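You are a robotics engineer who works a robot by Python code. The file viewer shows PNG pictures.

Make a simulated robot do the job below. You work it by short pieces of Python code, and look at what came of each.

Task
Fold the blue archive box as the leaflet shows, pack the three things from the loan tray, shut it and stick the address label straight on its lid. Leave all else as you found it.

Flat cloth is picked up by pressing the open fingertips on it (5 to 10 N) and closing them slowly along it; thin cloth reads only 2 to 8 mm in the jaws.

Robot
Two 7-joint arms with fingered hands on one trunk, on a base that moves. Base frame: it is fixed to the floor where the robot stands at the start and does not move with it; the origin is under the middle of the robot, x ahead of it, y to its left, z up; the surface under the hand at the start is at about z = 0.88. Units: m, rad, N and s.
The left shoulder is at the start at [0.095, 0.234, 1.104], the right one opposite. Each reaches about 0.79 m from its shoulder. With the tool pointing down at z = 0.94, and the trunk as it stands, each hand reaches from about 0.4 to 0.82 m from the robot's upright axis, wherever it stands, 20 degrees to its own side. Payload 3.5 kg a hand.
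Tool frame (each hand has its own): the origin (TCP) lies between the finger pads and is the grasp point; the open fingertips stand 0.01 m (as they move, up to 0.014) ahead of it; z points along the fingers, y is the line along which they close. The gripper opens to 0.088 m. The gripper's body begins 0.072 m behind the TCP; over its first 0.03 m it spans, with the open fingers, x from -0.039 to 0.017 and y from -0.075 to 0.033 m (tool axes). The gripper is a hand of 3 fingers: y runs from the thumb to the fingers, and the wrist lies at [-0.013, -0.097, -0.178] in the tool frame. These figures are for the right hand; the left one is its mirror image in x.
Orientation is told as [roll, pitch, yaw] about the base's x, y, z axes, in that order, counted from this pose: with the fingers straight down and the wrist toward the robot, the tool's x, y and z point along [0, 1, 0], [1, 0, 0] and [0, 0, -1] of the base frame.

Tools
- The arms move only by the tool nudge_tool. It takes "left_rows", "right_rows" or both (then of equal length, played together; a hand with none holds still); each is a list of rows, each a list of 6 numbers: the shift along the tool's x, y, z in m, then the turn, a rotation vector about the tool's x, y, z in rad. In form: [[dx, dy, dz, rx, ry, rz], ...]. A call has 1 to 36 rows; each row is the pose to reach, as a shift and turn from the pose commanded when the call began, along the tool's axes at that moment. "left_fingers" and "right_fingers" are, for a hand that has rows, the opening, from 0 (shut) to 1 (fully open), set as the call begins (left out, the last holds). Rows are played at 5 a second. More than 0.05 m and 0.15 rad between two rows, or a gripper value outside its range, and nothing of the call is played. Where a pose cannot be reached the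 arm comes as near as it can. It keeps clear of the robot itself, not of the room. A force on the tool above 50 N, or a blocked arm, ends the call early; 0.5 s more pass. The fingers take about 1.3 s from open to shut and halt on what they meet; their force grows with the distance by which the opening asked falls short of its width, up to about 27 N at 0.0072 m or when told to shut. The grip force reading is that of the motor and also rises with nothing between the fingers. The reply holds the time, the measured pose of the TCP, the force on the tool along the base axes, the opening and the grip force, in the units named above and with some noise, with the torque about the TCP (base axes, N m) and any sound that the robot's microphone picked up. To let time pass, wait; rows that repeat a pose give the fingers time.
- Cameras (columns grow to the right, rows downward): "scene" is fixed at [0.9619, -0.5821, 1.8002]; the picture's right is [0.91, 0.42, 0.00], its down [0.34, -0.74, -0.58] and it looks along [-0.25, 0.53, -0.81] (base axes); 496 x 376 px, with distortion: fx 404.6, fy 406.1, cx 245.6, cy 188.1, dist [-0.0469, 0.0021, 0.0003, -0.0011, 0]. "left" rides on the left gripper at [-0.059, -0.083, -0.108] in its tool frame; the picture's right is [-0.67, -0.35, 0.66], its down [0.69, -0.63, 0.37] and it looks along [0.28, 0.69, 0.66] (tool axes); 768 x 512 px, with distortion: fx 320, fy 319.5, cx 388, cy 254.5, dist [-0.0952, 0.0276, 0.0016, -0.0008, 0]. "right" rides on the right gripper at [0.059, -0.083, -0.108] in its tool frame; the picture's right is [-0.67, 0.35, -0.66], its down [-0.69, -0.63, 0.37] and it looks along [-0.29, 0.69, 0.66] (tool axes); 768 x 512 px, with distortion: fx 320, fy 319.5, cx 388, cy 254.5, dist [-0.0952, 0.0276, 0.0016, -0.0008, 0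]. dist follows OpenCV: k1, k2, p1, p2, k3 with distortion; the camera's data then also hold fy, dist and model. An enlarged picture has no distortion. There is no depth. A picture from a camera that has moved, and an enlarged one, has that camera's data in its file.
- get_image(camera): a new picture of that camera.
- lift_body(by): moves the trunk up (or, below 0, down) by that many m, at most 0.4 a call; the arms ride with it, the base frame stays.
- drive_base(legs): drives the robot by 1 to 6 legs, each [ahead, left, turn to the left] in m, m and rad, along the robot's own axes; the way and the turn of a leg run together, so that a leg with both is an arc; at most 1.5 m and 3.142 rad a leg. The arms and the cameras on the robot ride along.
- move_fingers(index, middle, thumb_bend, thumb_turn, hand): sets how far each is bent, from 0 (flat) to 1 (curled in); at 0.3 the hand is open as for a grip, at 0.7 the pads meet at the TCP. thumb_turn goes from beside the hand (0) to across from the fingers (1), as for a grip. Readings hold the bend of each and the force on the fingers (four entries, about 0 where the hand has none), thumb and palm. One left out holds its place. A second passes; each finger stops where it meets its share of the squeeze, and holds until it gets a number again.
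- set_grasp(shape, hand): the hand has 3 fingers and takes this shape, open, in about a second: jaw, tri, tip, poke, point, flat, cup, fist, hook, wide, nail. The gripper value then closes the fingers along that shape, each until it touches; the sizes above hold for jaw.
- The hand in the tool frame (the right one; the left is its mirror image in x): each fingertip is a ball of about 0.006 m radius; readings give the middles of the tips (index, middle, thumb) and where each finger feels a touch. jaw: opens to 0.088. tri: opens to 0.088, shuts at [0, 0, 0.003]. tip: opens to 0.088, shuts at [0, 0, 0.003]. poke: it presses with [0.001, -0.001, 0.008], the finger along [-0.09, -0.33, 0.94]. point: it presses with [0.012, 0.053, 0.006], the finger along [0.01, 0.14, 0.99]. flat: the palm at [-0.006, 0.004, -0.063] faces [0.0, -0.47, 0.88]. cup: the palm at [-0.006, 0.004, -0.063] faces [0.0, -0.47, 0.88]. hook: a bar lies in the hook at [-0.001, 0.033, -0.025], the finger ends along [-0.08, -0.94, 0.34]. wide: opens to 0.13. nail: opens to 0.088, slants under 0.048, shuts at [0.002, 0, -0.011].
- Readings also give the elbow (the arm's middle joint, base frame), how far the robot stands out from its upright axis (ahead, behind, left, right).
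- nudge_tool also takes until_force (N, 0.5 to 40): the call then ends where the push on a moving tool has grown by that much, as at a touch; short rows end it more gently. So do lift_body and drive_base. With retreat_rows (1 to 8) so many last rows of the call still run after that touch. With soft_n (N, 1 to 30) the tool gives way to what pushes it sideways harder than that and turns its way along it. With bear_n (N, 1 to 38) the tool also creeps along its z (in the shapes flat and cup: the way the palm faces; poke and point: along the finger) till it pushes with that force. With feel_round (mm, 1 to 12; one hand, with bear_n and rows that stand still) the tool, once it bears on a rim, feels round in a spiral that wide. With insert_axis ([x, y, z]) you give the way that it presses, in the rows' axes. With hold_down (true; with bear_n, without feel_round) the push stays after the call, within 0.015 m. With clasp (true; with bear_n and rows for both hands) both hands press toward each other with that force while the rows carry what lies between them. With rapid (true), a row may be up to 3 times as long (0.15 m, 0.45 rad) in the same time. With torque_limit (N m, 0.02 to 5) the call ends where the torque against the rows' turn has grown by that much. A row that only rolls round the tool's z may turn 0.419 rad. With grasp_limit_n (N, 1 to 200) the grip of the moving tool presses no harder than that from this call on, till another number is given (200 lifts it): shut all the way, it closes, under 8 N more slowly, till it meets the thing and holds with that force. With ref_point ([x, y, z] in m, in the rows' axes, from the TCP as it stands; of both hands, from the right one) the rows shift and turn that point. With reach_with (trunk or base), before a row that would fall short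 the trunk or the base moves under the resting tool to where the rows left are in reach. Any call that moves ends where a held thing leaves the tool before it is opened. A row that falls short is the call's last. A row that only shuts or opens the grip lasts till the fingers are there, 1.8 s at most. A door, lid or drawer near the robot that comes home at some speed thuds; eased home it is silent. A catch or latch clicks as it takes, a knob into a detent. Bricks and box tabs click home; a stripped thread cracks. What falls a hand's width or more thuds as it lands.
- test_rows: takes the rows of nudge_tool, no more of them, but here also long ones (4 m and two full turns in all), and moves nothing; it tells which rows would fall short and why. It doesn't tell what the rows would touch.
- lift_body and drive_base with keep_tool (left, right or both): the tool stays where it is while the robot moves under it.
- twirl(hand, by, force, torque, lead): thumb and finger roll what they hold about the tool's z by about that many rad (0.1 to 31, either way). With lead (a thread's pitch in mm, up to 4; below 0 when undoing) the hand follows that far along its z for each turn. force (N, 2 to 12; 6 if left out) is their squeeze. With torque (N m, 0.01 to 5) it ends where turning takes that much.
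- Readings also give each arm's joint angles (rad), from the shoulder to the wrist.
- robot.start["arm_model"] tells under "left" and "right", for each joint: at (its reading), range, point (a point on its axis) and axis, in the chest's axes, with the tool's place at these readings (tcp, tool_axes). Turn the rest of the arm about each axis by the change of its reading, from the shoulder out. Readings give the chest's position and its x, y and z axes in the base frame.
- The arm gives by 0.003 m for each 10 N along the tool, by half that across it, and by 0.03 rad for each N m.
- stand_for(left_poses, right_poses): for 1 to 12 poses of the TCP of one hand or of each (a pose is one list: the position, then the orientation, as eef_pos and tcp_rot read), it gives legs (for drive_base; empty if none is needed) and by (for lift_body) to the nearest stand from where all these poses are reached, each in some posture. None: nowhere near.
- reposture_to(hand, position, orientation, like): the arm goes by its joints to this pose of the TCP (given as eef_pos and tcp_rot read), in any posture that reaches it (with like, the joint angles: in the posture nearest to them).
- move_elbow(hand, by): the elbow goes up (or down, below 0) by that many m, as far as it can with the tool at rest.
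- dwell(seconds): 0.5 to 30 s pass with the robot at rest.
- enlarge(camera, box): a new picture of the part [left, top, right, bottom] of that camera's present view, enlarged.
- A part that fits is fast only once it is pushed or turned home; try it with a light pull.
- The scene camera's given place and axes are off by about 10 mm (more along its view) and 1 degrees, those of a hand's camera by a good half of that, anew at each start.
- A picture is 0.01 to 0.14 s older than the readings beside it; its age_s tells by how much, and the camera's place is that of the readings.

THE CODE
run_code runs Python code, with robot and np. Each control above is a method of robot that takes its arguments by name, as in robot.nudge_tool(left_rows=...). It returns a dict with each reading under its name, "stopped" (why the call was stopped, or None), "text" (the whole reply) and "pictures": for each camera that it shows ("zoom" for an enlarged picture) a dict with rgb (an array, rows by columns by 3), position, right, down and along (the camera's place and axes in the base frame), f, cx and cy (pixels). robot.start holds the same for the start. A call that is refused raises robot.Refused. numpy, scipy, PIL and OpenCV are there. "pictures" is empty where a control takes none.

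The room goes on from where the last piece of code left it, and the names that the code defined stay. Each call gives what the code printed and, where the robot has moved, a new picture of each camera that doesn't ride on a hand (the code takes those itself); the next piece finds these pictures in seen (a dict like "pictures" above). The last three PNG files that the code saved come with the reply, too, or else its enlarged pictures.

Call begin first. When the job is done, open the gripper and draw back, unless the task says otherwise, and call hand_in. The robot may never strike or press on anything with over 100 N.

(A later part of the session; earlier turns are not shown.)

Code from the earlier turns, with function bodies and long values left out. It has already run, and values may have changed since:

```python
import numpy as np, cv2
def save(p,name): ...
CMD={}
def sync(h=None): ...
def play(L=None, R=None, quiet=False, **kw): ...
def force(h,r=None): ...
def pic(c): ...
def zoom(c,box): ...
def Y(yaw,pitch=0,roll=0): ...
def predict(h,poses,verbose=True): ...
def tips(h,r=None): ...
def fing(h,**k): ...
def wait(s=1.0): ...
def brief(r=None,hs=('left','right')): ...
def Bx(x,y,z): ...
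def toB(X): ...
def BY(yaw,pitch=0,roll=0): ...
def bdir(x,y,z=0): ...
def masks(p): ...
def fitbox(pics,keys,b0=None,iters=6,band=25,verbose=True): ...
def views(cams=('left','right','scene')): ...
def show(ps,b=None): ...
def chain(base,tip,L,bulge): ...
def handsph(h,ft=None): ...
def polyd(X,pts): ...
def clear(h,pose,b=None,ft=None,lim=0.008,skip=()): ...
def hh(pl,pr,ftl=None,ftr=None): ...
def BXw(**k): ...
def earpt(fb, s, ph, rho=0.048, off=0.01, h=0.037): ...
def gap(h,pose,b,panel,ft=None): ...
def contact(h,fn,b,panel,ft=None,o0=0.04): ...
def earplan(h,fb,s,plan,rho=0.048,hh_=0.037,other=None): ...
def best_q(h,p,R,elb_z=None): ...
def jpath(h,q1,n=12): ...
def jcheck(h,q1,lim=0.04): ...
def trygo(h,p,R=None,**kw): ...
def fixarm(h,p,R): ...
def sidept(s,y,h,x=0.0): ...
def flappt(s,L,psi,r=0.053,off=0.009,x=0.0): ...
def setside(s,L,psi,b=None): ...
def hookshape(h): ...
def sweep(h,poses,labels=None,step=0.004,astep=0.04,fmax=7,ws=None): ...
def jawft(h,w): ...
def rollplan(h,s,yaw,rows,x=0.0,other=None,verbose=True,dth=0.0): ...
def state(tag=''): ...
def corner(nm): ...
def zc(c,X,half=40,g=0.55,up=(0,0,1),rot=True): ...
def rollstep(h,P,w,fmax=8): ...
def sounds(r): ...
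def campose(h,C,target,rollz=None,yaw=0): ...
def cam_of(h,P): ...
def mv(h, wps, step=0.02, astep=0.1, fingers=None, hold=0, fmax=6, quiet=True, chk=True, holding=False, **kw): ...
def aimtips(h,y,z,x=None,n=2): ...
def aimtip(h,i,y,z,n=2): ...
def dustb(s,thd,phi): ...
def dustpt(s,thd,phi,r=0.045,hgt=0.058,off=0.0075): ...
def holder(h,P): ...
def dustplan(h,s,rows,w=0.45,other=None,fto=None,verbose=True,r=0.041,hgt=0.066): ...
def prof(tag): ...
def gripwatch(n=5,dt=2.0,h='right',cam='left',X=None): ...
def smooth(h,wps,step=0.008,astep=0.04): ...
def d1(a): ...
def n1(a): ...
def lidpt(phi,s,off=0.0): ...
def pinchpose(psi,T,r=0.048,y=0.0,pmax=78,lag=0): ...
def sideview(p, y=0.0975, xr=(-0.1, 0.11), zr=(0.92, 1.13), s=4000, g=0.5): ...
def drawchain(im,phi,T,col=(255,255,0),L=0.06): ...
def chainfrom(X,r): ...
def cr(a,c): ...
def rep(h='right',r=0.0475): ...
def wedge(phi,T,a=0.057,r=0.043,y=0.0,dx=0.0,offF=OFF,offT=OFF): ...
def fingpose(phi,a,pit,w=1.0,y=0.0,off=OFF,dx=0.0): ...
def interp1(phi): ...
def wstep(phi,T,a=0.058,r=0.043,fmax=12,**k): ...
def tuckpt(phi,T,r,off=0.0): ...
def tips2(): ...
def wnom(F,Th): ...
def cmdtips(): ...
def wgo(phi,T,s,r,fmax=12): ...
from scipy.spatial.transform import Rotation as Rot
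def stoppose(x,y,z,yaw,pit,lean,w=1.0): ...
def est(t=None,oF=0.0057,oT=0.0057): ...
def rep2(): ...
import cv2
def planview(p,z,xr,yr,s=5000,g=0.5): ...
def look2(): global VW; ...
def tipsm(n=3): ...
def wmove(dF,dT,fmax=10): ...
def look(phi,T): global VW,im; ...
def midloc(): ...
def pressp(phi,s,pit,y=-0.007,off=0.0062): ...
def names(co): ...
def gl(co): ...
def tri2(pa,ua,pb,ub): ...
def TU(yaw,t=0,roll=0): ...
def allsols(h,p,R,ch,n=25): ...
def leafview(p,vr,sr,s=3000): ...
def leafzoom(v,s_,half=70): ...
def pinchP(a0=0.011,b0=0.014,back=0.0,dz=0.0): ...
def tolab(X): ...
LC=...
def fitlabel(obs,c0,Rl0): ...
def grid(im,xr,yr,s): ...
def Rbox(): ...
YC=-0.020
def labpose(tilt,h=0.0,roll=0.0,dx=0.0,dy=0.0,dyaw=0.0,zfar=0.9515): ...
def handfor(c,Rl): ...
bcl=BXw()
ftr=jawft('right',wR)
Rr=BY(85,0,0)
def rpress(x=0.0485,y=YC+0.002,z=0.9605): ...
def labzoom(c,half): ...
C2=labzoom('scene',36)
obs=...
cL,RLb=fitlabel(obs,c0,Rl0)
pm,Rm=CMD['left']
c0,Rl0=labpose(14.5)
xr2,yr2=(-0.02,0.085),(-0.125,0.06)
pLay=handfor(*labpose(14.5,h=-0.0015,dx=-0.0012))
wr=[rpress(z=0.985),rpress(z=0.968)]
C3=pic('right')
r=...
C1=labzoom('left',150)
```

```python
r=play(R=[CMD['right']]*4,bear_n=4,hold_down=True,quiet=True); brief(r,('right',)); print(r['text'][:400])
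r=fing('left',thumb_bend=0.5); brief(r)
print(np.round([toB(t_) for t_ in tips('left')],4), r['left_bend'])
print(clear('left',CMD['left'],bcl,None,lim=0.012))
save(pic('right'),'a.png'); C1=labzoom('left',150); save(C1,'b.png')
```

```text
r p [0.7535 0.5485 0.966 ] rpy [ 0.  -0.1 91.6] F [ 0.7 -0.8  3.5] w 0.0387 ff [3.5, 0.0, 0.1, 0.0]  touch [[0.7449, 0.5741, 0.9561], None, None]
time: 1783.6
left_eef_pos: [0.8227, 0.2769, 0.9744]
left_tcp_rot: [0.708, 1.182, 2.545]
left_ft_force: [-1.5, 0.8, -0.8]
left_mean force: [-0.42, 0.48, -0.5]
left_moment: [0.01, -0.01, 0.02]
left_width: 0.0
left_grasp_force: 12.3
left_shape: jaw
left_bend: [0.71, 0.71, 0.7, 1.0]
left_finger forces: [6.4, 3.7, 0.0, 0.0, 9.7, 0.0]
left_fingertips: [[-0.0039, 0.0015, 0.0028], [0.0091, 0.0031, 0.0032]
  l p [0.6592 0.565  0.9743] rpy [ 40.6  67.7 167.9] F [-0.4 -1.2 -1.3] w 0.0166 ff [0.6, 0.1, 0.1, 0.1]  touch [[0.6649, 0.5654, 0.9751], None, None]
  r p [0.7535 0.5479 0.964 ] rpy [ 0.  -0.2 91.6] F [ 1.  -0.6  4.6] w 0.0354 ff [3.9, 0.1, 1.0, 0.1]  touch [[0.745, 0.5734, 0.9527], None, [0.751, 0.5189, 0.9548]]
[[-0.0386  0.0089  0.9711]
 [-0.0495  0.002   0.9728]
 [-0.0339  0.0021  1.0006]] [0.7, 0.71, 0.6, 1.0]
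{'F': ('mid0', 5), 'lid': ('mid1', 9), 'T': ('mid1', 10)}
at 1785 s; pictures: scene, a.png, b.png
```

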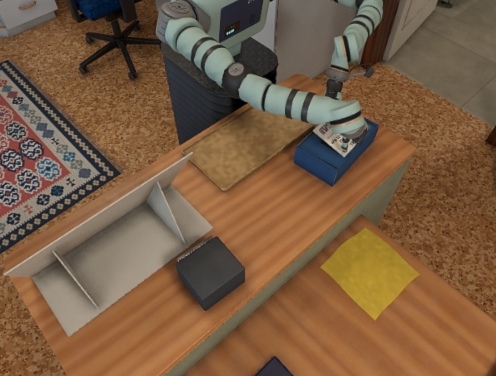

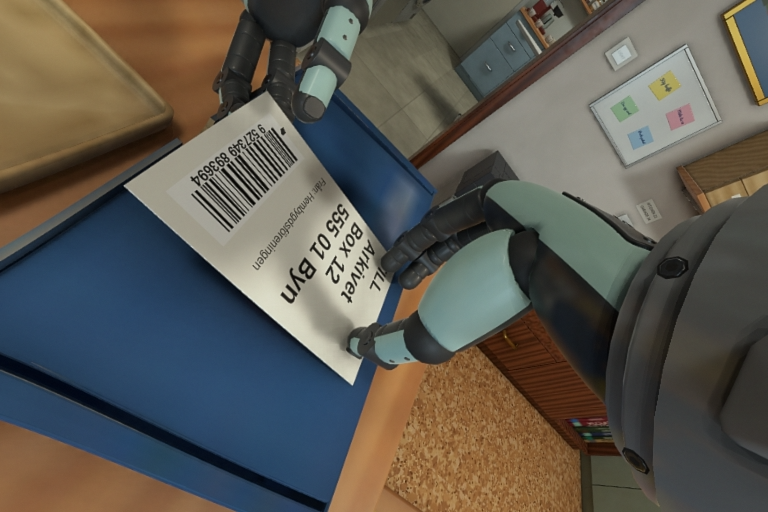

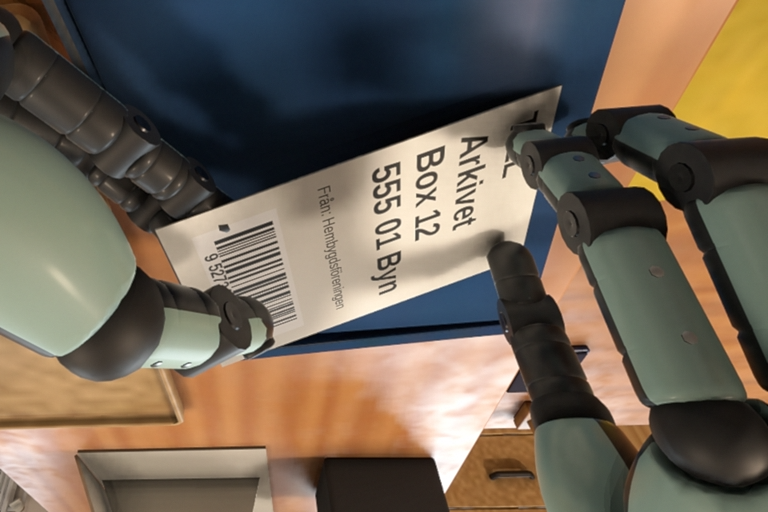

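```python
pL,RL=CMD['left']; pL=pL.copy()
steps=[(-0.006,-0.002),(-0.011,-0.004),(-0.016,-0.006),(-0.021,-0.007),(-0.027,-0.007),(-0.036,-0.006)]
for dx_,dz_ in steps: print(dx_,clear('left',(pL+bdir(dx_,0)+np.array([0,0,dz_]),RL),bcl,None,lim=0.012))
predict('left',[(pL+bdir(-0.036,0)+np.array([0,0,-0.006]),RL)])
for dx_,dz_ in steps[:3]:
    r=mv('left',[(pL+bdir(dx_,0)+np.array([0,0,dz_]),RL)],step=0.002,hold=1)
    print(dx_,'L',r['left_finger forces'],'R',r['right_finger forces'],toB(tips('left')[0]).round(4),sounds(r))
save(pic('right'),'a.png'); C1=labzoom('left',150); save(C1,'b.png')
```

```text
-0.006 {'F': ('mid1', 4), 'lid': ('mid1', 9), 'T': ('mid1', 10)}
-0.011 {'F': ('mid1', 3), 'lid': ('idx1', 8), 'T': ('idx0', 9)}
-0.016 {'F': ('idx1', 3), 'lid': ('idx1', 7), 'T': ('idx1', 8)}
-0.021 {'F': ('idx1', 3), 'lid': ('idx1', 7), 'T': ('idx1', 8)}
-0.027 {'F': ('idx1', 4), 'lid': ('idx2', 8), 'T': ('idx2', 9)}
-0.036 {'F': ('idx2', 7)}
  pred left leaf (0.417, 'thumb') table (0.084, 'hand') err 0.0 q [ 1.53  0.72 -1.25  1.81 -2.06  1.05  0.35]
-0.006 L [0.3, 0.2, 0.1, 0.0, 0.0, 0.0] R [2.5, 0.0, 0.0, 0.0, 2.1, 0.0] [-0.044   0.0089  0.9694] []
-0.011 L [0.3, 0.1, 0.0, 0.1, 0.0, 0.0] R [0.1, 0.0, 0.1, 0.0, 3.5, 0.0] [-0.0497  0.0096  0.9674] []
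-0.016 L [0.4, 0.0, 0.0, 0.1, 0.0, 0.0] R [2.5, 0.0, 0.0, 0.1, 0.6, 0.1] [-0.0542  0.0099  0.9646] []
at 1789 s; pictures: scene, a.png, b.png
```

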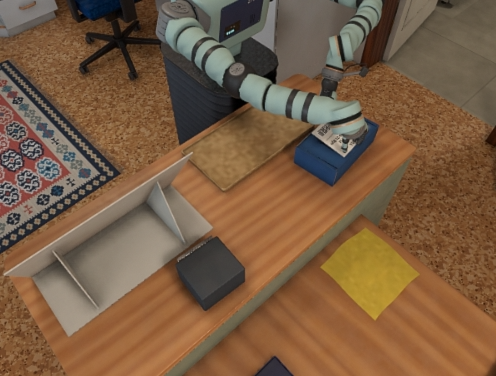

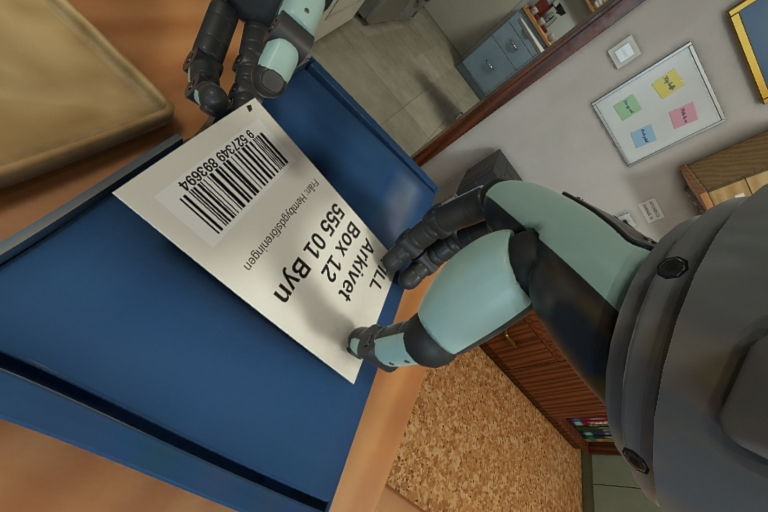

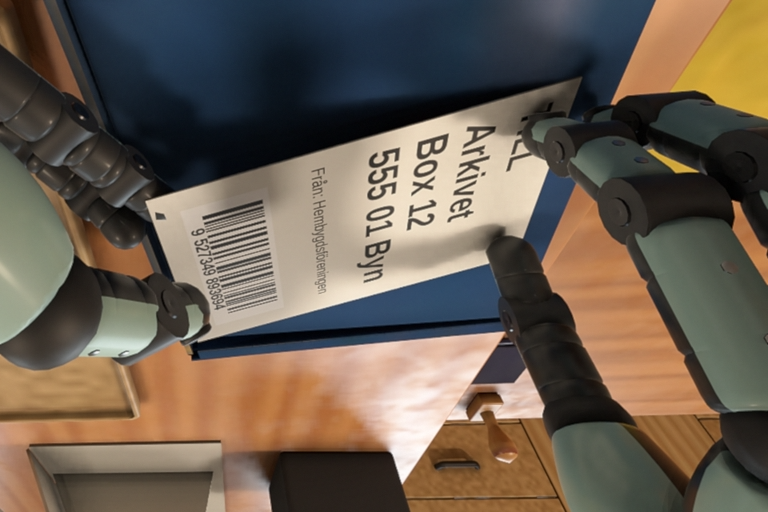

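```python
for dx_,dz_ in steps[3:]:
    r=mv('left',[(pL+bdir(dx_,0)+np.array([0,0,dz_]),RL)],step=0.002,hold=1)
    print(dx_,'L',r['left_finger forces'],'R',r['right_finger forces'],toB(tips('left')[0]).round(4),sounds(r))
r=mv('left',[(pL+bdir(-0.05,0.01)+np.array([0,0,0.02]),RL)],step=0.006,hold=2); brief(r)
C3=pic('right'); save(C3,'a.png'); C1=pic('left')
xr_,yr_=(-0.085,0.085),(-0.135,0.135)
save(grid(planview(C3,0.950,xr_,yr_,s=4000),xr_,yr_,4000),'b.png'); save(grid(planview(C1,0.950,xr_,yr_,s=4000),xr_,yr_,4000),'c.png')
```

```text
-0.021 L [0.4, 0.0, 0.0, 0.0, 0.2, 0.1] R [1.5, 0.0, 0.0, 0.1, 2.0, 0.1] [-0.0588  0.007   0.9652] []
-0.027 L [0.0, 0.0, 0.0, 0.1, 0.0, 0.1] R [3.2, 0.0, 0.0, 0.1, 0.0, 0.0] [-0.0659  0.0087  0.9637] []
-0.036 L [0.1, 0.1, 0.0, 0.1, 0.0, 0.0] R [0.6, 2.8, 0.1, 0.0, 0.4, 0.0] [-0.0732  0.0088  0.9652] []
  l p [0.6088 0.5687 0.995 ] rpy [ 40.6  67.7 167.9] F [ 0.3 -0.4 -0.6] w 0.0161 ff [0.1, 0.0, 0.1, 0.1] 
  r p [0.7547 0.5485 0.9615] rpy [ 0.2  0.1 91.6] F [-0.2 -0.4  4.5] w 0.0361 ff [0.1, 0.2, 3.9, 0.0]  touch [None, None, [0.7523, 0.52, 0.9518]]
at 1794 s; pictures: scene, a.png, b.png, c.png
```

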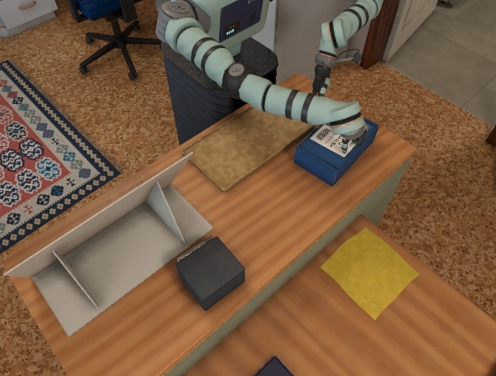

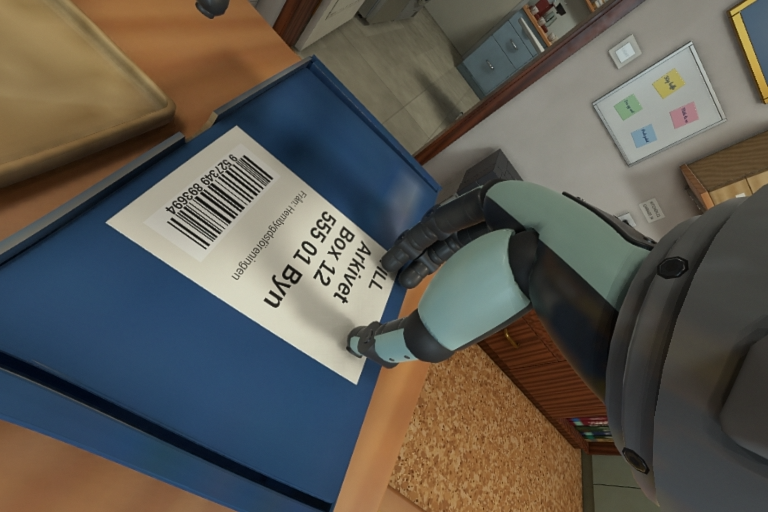

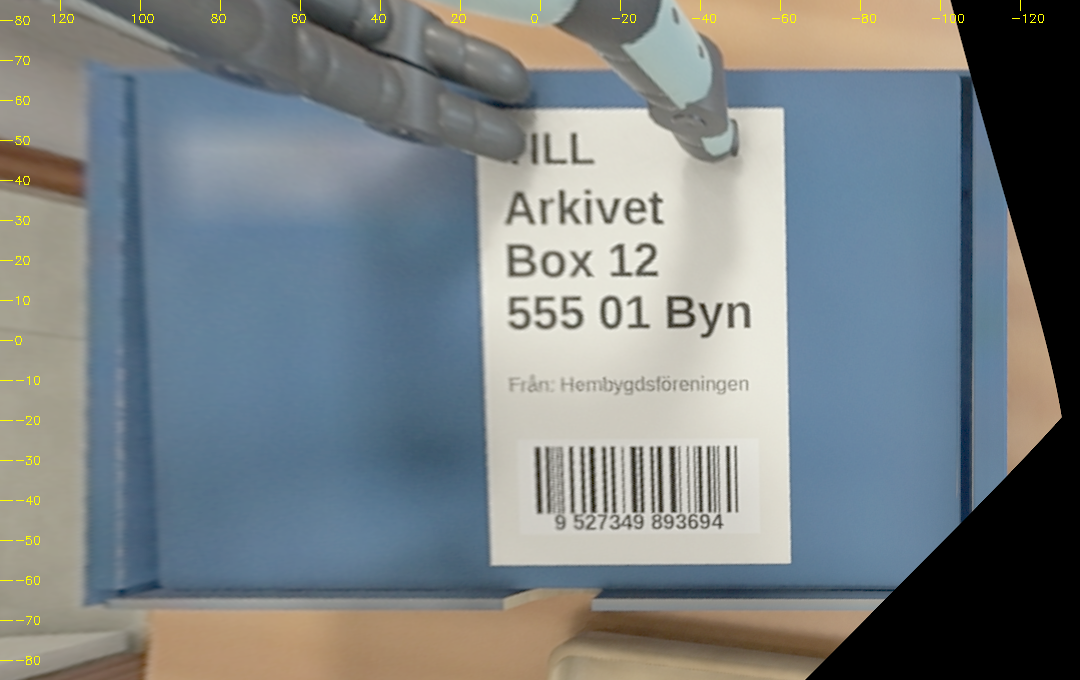

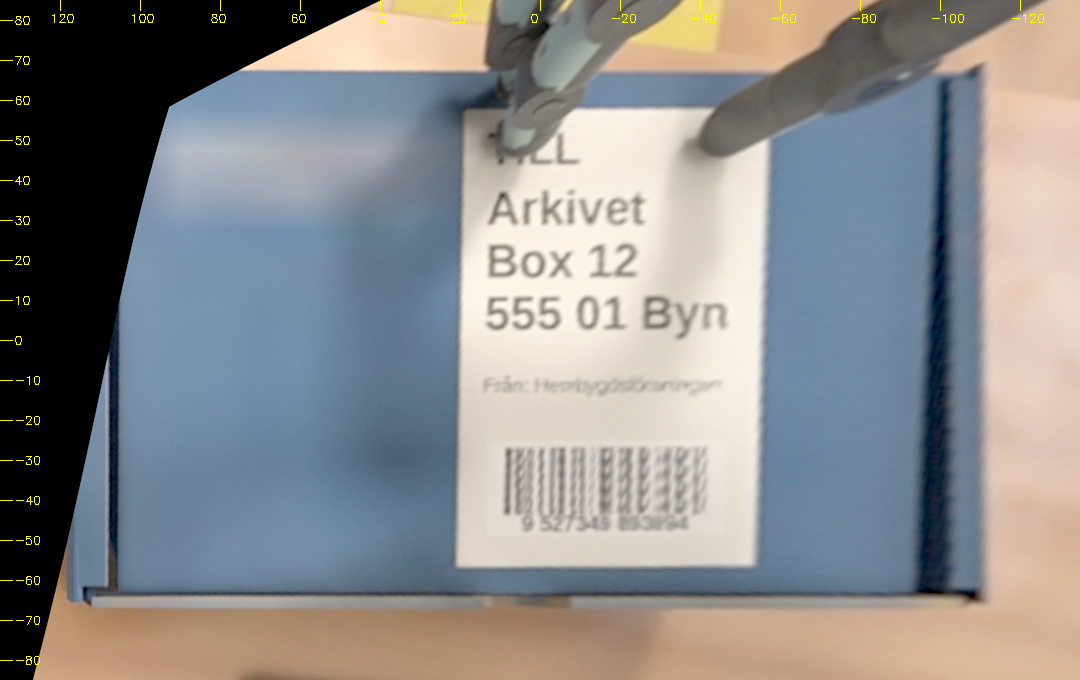

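```python
r=mv('left',[(Bx(-0.11,0.12,1.06),TU(-54,14))],step=0.015,fingers=0.4)
r=play(R=[CMD['right']]*6,bear_n=8,quiet=True); print('far',r['right_finger forces'],force('right').round(1),sounds(r))
sync('right')
def presslabel(x,y=YC+0.002,P=8,Rq=None,off=np.array([0.002,0,0.003])):
    Rq=Rr if Rq is None else Rq
    zl=0.9515-0.030*(0.057-x)   # lid slopes down to the front
    up=(Bx(x,y,zl+0.018)-Rq@off,Rq); dn=(Bx(x,y,zl+0.0075)-Rq@off,Rq)
    cur=CMD['right']
    mv('right',[(np.array([cur[0][0],cur[0][1],max(cur[0][2],up[0][2])]),cur[1]),up],step=0.01,fmax=12)
    mv('right',[dn],step=0.004)
    r=play(R=[CMD['right']]*8,bear_n=P,quiet=True)
    print(round(x,3),round(y,3),r['right_finger forces'],force('right').round(1),[float(toB(t_)[2].round(4)) for t_ in tips('right')],r['stopped'],sounds(r))
    sync('right')
for x in [0.022,-0.002,-0.026,-0.046]: presslabel(x)
mv('right',[(CMD['right'][0]+np.array([0,0,0.03]),Rr)],step=0.008,fmax=12)
C3=pic('right'); save(C3,'a.png'); C1=pic('left')
save(grid(planview(C1,0.950,xr_,yr_,s=4000),xr_,yr_,4000),'c.png')
```

```text
far [0.2, 3.3, 0.0, 0.0, 4.6, 0.1] [-0.2  1.1  7.8] []
0.022 -0.018 [0.1, 7.0, 0.0, 0.0, 1.0, 0.0] [ 2.4 -0.   8.7] [0.9566, 0.9561, 0.9565] None []
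-0.002 -0.018 [0.1, 7.6, 0.1, 0.1, 0.2, 0.0] [-1.1  1.3  6.7] [0.9567, 0.9565, 0.957] None []
  l p [0.5768 0.6665 1.0615] rpy [1.000e-01 7.610e+01 1.259e+02] F [0.5 0.7 0.1] w 0.0351 ff [0.0, 0.1, 0.1, 0.0] 
  r p [0.6825 0.5389 0.9592] rpy [ 0.1  0.2 91.3] F [1.8 1.2 6.5] w 0.0364 ff [0.4, 3.6, 2.5, 0.0]  touch [[0.6729, 0.5648, 0.9493], [0.6947, 0.5618, 0.9502], [0.6809, 0.5098, 0.9495]]
Traceback (most recent call last):
  File "code272", line 14, in <module>
    for x in [0.022,-0.002,-0.026,-0.046]: presslabel(x)
                                           ~~~~~~~~~~^^^
  File "code272", line 10, in presslabel
    mv('right',[dn],step=0.004)
    ~~^^^^^^^^^^^^^^^^^^^^^^^^^
  File "code159", line 13, in mv
    if np.linalg.norm(force(h))>fmax: brief(); raise Unsafe('force')
                                               ^^^^^^^^^^^^^^^^^^^^^
Unsafe: force
at 1811 s; pictures: scene
```

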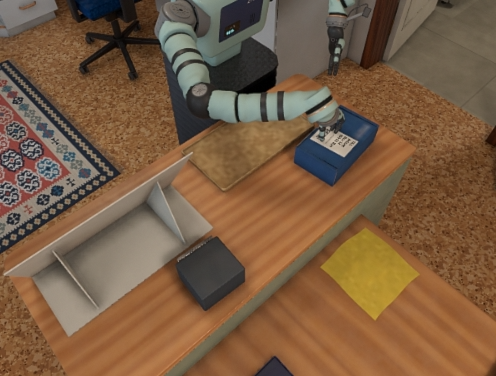

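```python
r=play(R=[CMD['right']]*6,bear_n=8,quiet=True); print(r['right_finger forces']); sync('right')
def presslabel(x,y=YC+0.002,P=8,Rq=None,off=np.array([0.002,0,0.003]),n=8):
    Rq=Rr if Rq is None else Rq
    zl=0.9515-0.024*(0.057-x)
    up=(Bx(x,y,zl+0.020)-Rq@off,Rq); dn=(Bx(x,y,zl+0.0095)-Rq@off,Rq)
    cur=CMD['right']
    mv('right',[(np.array([cur[0][0],cur[0][1],max(cur[0][2],up[0][2])]),cur[1])],step=0.01,fmax=12); sync('right')
    mv('right',[up],step=0.015,fmax=12)
    mv('right',[dn],step=0.004,fmax=12)
    r=play(R=[CMD['right']]*n,bear_n=P,quiet=True)
    print(round(x,3),round(y,3),r['right_finger forces'],force('right').round(1),[toB(t_).round(3).tolist() for t_ in tips('right')],r['stopped'],sounds(r))
    sync('right')
presslabel(-0.046)
mv('right',[(CMD['right'][0]+np.array([0,0,0.025]),Rr)],step=0.008,fmax=12)
Rq=BY(40,0,0)
mv('right',[(Bx(0.0,YC,0.985),Rq)],fingers=0.12)
o3=np.array([-0.001,0,0.003])
for x,y in [(0.0,YC),(-0.04,YC),(-0.04,YC+0.022),(-0.04,YC-0.022),(0.0,YC-0.022),(0.0,YC+0.022),(0.042,YC+0.022),(0.042,YC),(0.042,YC-0.022)]:
    presslabel(x,y,Rq=Rq,off=o3)
mv('right',[(CMD['right'][0]+np.array([0,0,0.03]),Rq)],step=0.008,fmax=12)
C1=pic('left'); save(grid(planview(C1,0.950,xr_,yr_,s=4000),xr_,yr_,4000),'c.png')
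```

```text
[0.0, 8.5, 0.0, 0.0, 0.4, 0.0]
-0.046 -0.018 [0.0, 6.7, 0.0, 0.1, 2.6, 0.0] [-1.2  0.4  9.6] [[-0.046, 0.007, 0.954], [-0.03, 0.006, 0.953], [-0.046, -0.04, 0.953]] None []
0.0 -0.02 [3.3, 4.7, 0.0, 0.0, 0.1, 0.0] [ 1.  -0.3  8.9] [[0.004, -0.008, 0.956], [0.014, -0.018, 0.957], [-0.01, -0.025, 0.958]] None []
-0.04 -0.02 [3.6, 4.0, 0.1, 0.0, 0.0, 0.0] [-1.1 -0.4  7.1] [[-0.034, -0.007, 0.954], [-0.025, -0.017, 0.954], [-0.049, -0.026, 0.956]] None []
-0.04 0.002 [0.4, 7.0, 0.0, 0.0, 0.7, 0.0] [1.7 1.4 6.8] [[-0.034, 0.015, 0.954], [-0.026, 0.004, 0.953], [-0.05, -0.005, 0.955]] None []
-0.04 -0.042 [2.4, 5.9, 0.0, 0.1, 0.0, 0.0] [0.9 0.7 9.1] [[-0.034, -0.03, 0.954], [-0.024, -0.042, 0.954], [-0.049, -0.049, 0.955]] None []
0.0 -0.042 [8.2, 0.5, 0.0, 0.0, 0.0, 0.0] [1.9 0.2 8.7] [[0.006, -0.03, 0.956], [0.016, -0.04, 0.956], [-0.006, -0.047, 0.958]] None []
0.0 0.002 [6.8, 1.3, 0.0, 0.0, 0.0, 0.1] [-1.   0.3  8.6] [[0.006, 0.015, 0.956], [0.016, 0.003, 0.957], [-0.008, -0.003, 0.958]] None []
0.042 0.002 [6.2, 1.8, 0.0, 0.1, 0.0, 0.0] [0.9 0.8 8.6] [[0.047, 0.014, 0.957], [0.057, 0.004, 0.956], [0.033, -0.003, 0.958]] None []
0.042 -0.02 [5.2, 3.3, 0.1, 0.0, 0.0, 0.0] [ 0.4 -0.2  8.5] [[0.045, -0.008, 0.956], [0.055, -0.019, 0.956], [0.031, -0.026, 0.958]] None []
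0.042 -0.042 [7.0, 0.1, 0.0, 0.0, 0.1, 0.0] [ 2.6 -0.5  7.9] [[0.048, -0.03, 0.958], [0.058, -0.04, 0.958], [0.033, -0.048, 0.96]] None []
at 1864 s; pictures: scene, c.png
```

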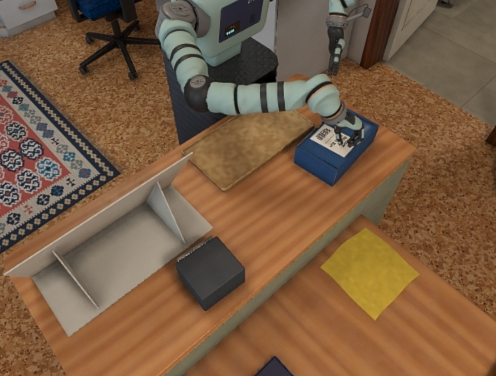

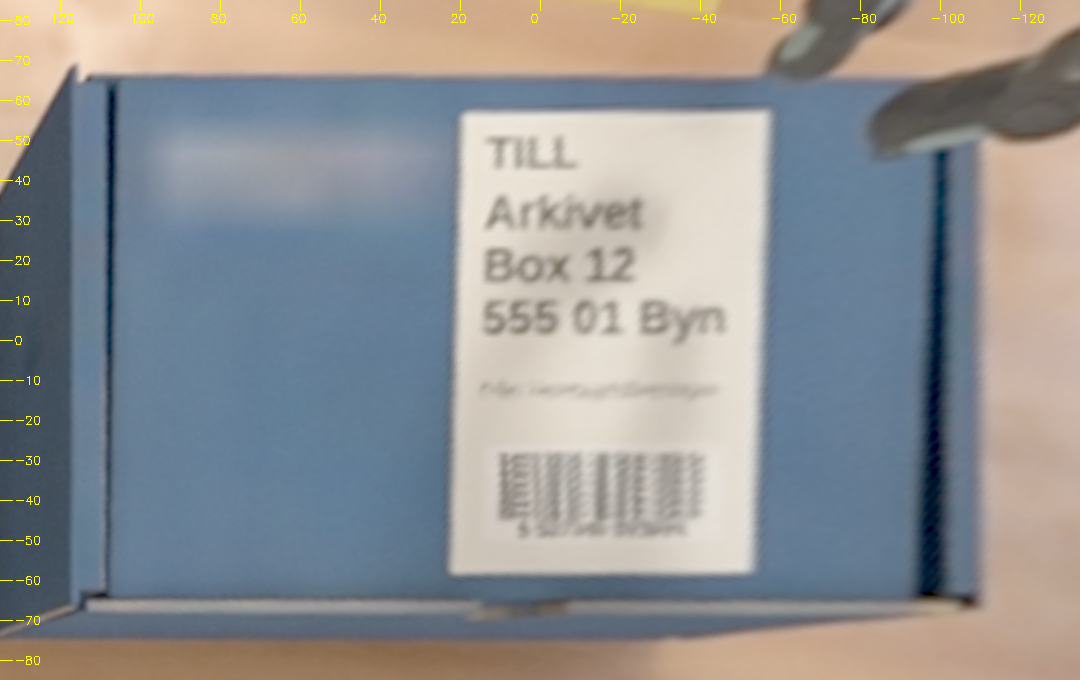

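```python
c0=Bx(0,YC,0.95)
Z0=labzoom('left',90)
presslabel(-0.03,YC+0.005,P=2,Rq=Rq,off=o3,n=5)
pq,_=CMD['right']; pq=pq.copy()
r=play(R=[(pq+bdir(0,-0.0015*i),Rq) for i in range(1,8)],bear_n=2,quiet=True); print(r['right_finger forces'],force('right').round(1),toB(tips('right')[0]).round(4),r['stopped'])
sync('right')
mv('right',[(CMD['right'][0]+np.array([0,0,0.03]),Rq)],step=0.008,fmax=12)
mv('right',[(Bx(-0.03,-0.16,1.09),BY(35,-8,0))],fingers=0.4)
Z1=labzoom('left',90)
a_=planview(Z0,0.950,xr_,yr_,s=3000); b_=planview(Z1,0.950,xr_,yr_,s=3000)
save(np.vstack([a_,b_]),'a.png')
Rz_=zoom('right',[20,70,440,370]); save(Rz_,'b.png')
save(grid(planview(Rz_,0.950,xr_,yr_,s=4000),xr_,yr_,4000),'c.png')
```

```text
-0.03 -0.015 [3.4, 0.0, 0.0, 0.1, 0.1, 0.1] [1.4 0.2 4. ] [[-0.024, -0.003, 0.954], [-0.014, -0.013, 0.954], [-0.038, -0.02, 0.956]] None []
[0.9, 1.8, 0.1, 0.1, 0.1, 0.0] [0.4 0.1 2.6] [-0.0244 -0.0121  0.9555] None
at 1874 s; pictures: scene, a.png, b.png, c.png
```

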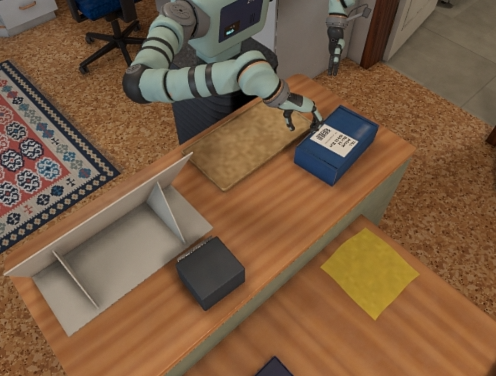

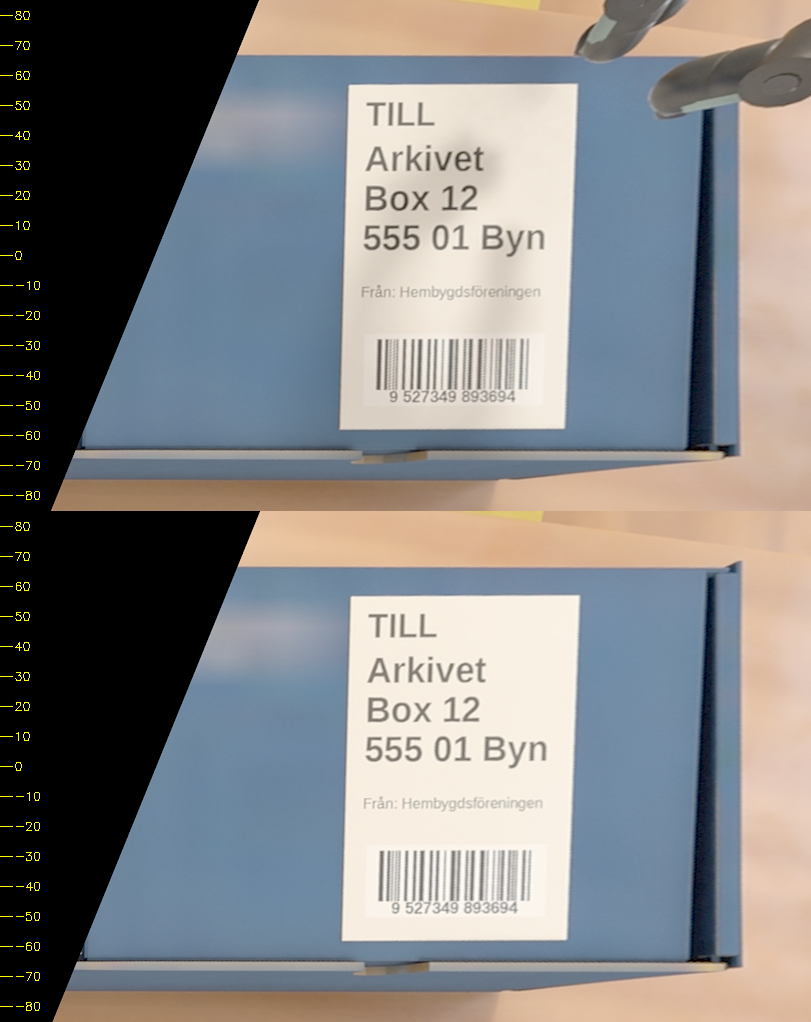

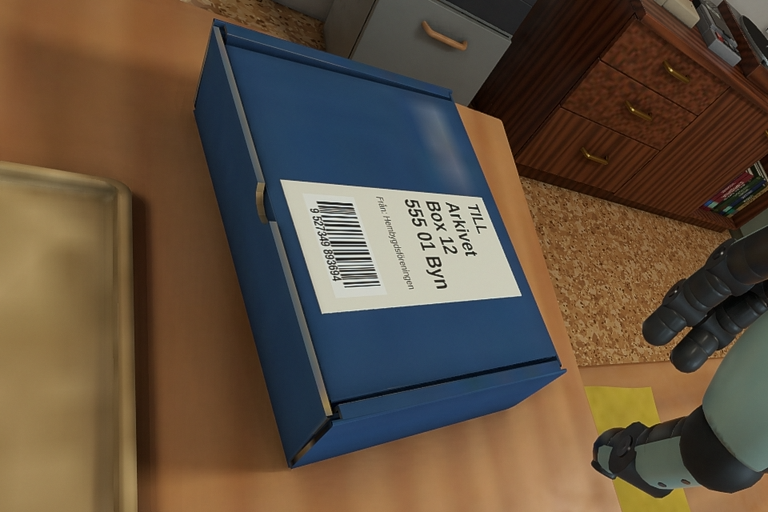

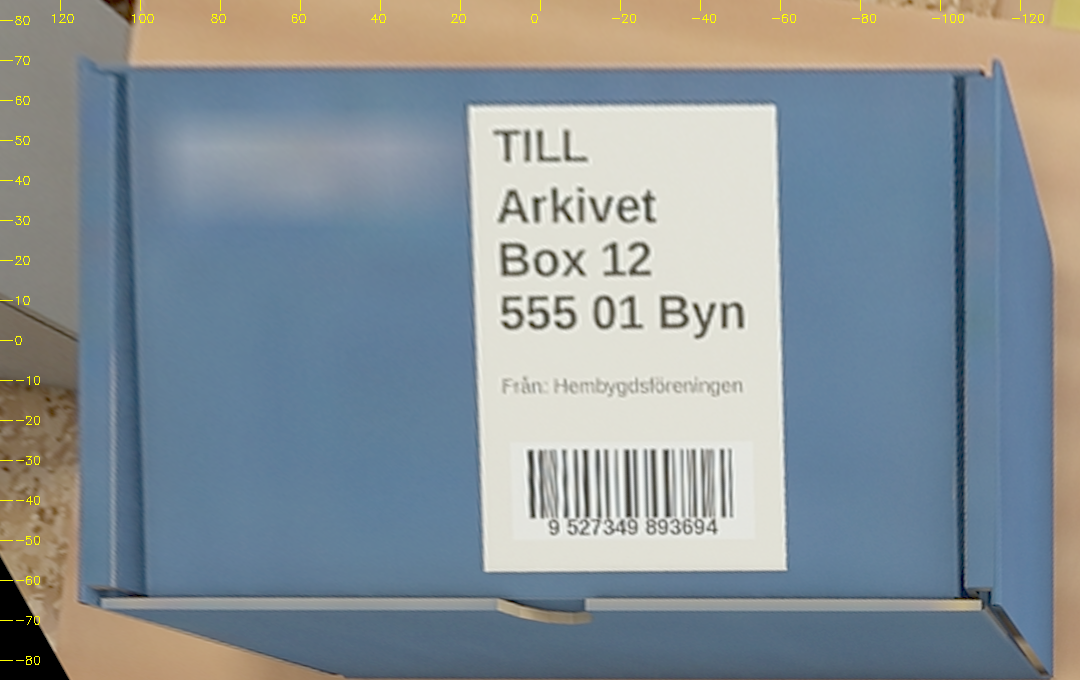

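```python
wl=[(np.array([0.54,0.80,1.14]),TU(-45,20))]; wr=[(np.array([0.56,0.36,1.15]),Y(20,-10,0))]
predict('left',wl); predict('right',wr)
mv('left',wl,fingers=1.0); mv('right',wr,fingers=1.0)
r=wait(20); print(sounds(r)); brief()
now=pic('scene'); st=robot.start['pictures']['scene']['rgb']
save(np.hstack([cv2.resize(st,None,fx=1.5,fy=1.5,interpolation=cv2.INTER_CUBIC),cv2.resize(now['rgb'],None,fx=1.5,fy=1.5,interpolation=cv2.INTER_CUBIC)]),'a.png')
save(zoom('scene',[280,98,394,184]),'b.png')
c0=Bx(0,0,0.93); save(labzoom('right',100),'c.png')
```

```text
pred left leaf (0.647, 'thumb') table (0.259, 'hand') err 0.0002 q [ 1.71  1.63 -0.99  2.3  -1.64  1.39 -0.02]
  pred right leaf (0.204, 'hand') table (0.294, 'fore') err 0.0 q [ 1.45  1.83 -0.76  2.19  2.04 -1.26  0.92]
[]
  l p [0.538  0.7987 1.1415] rpy [  0.4  69.8 135.4] F [0.9 1.3 0.9] w 0.0825 ff [0.0, 0.0, 0.1, 0.0] 
  r p [0.5587 0.3611 1.1469] rpy [-0.2 -9.7 20.1] F [-0.1  0.2 -0.6] w 0.0815 ff [0.0, 0.1, 0.0, 0.0]
at 1899 s; pictures: scene, a.png, b.png, c.png
```

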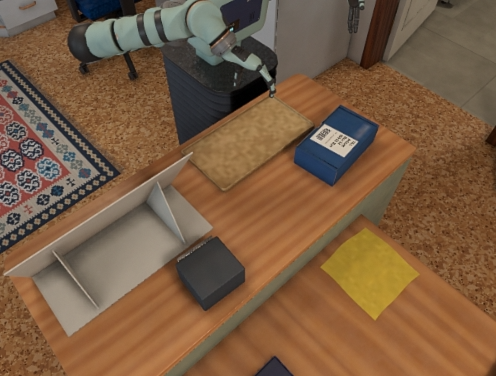

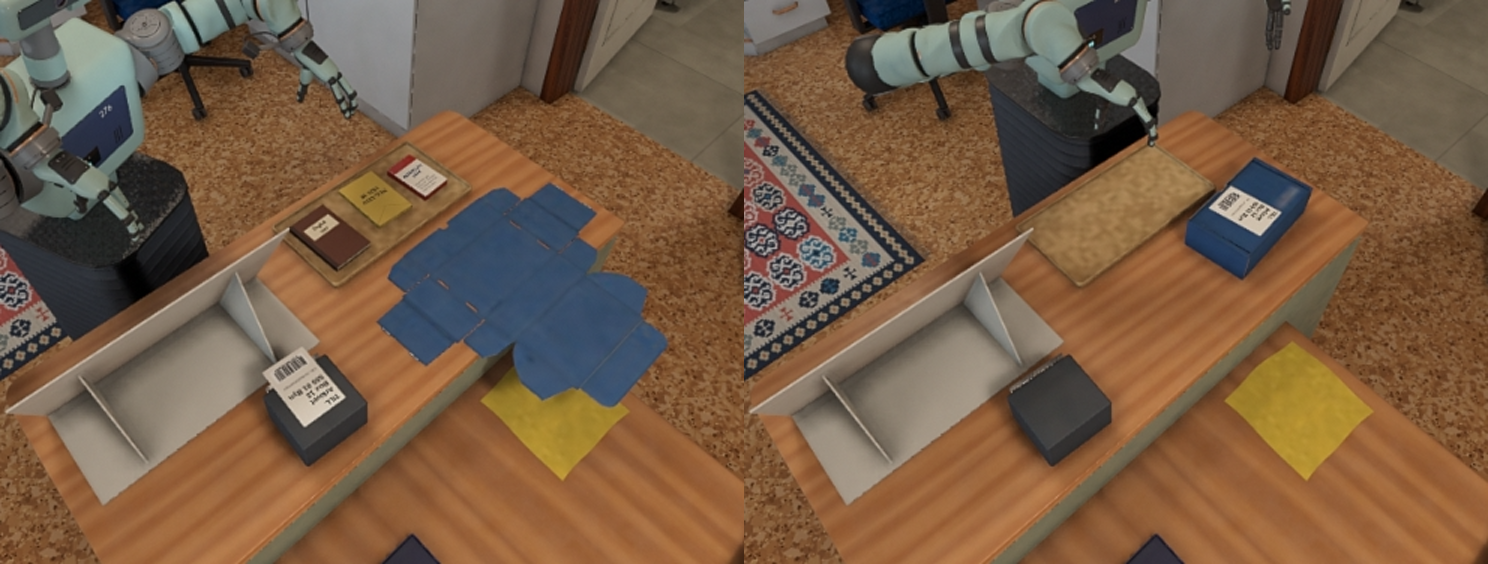

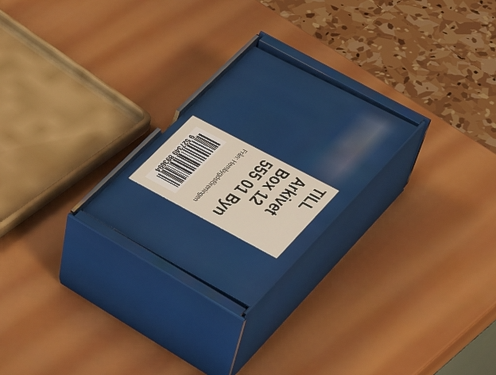

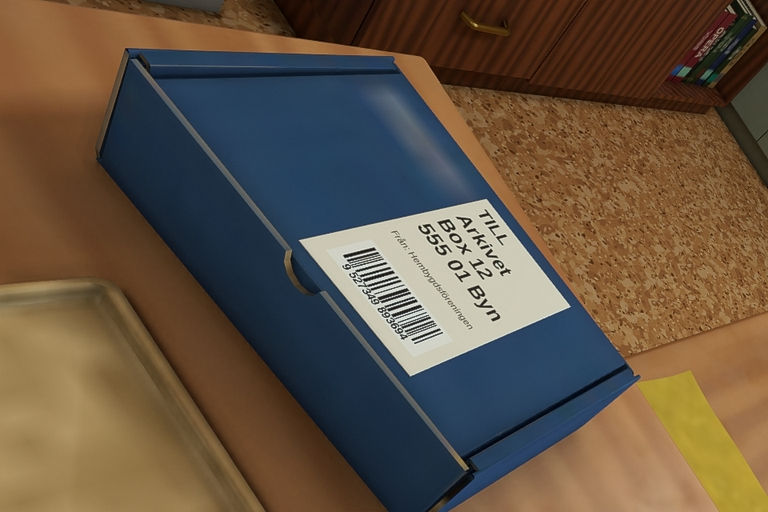

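Request:
hand_in()

```text
Handed in.
```

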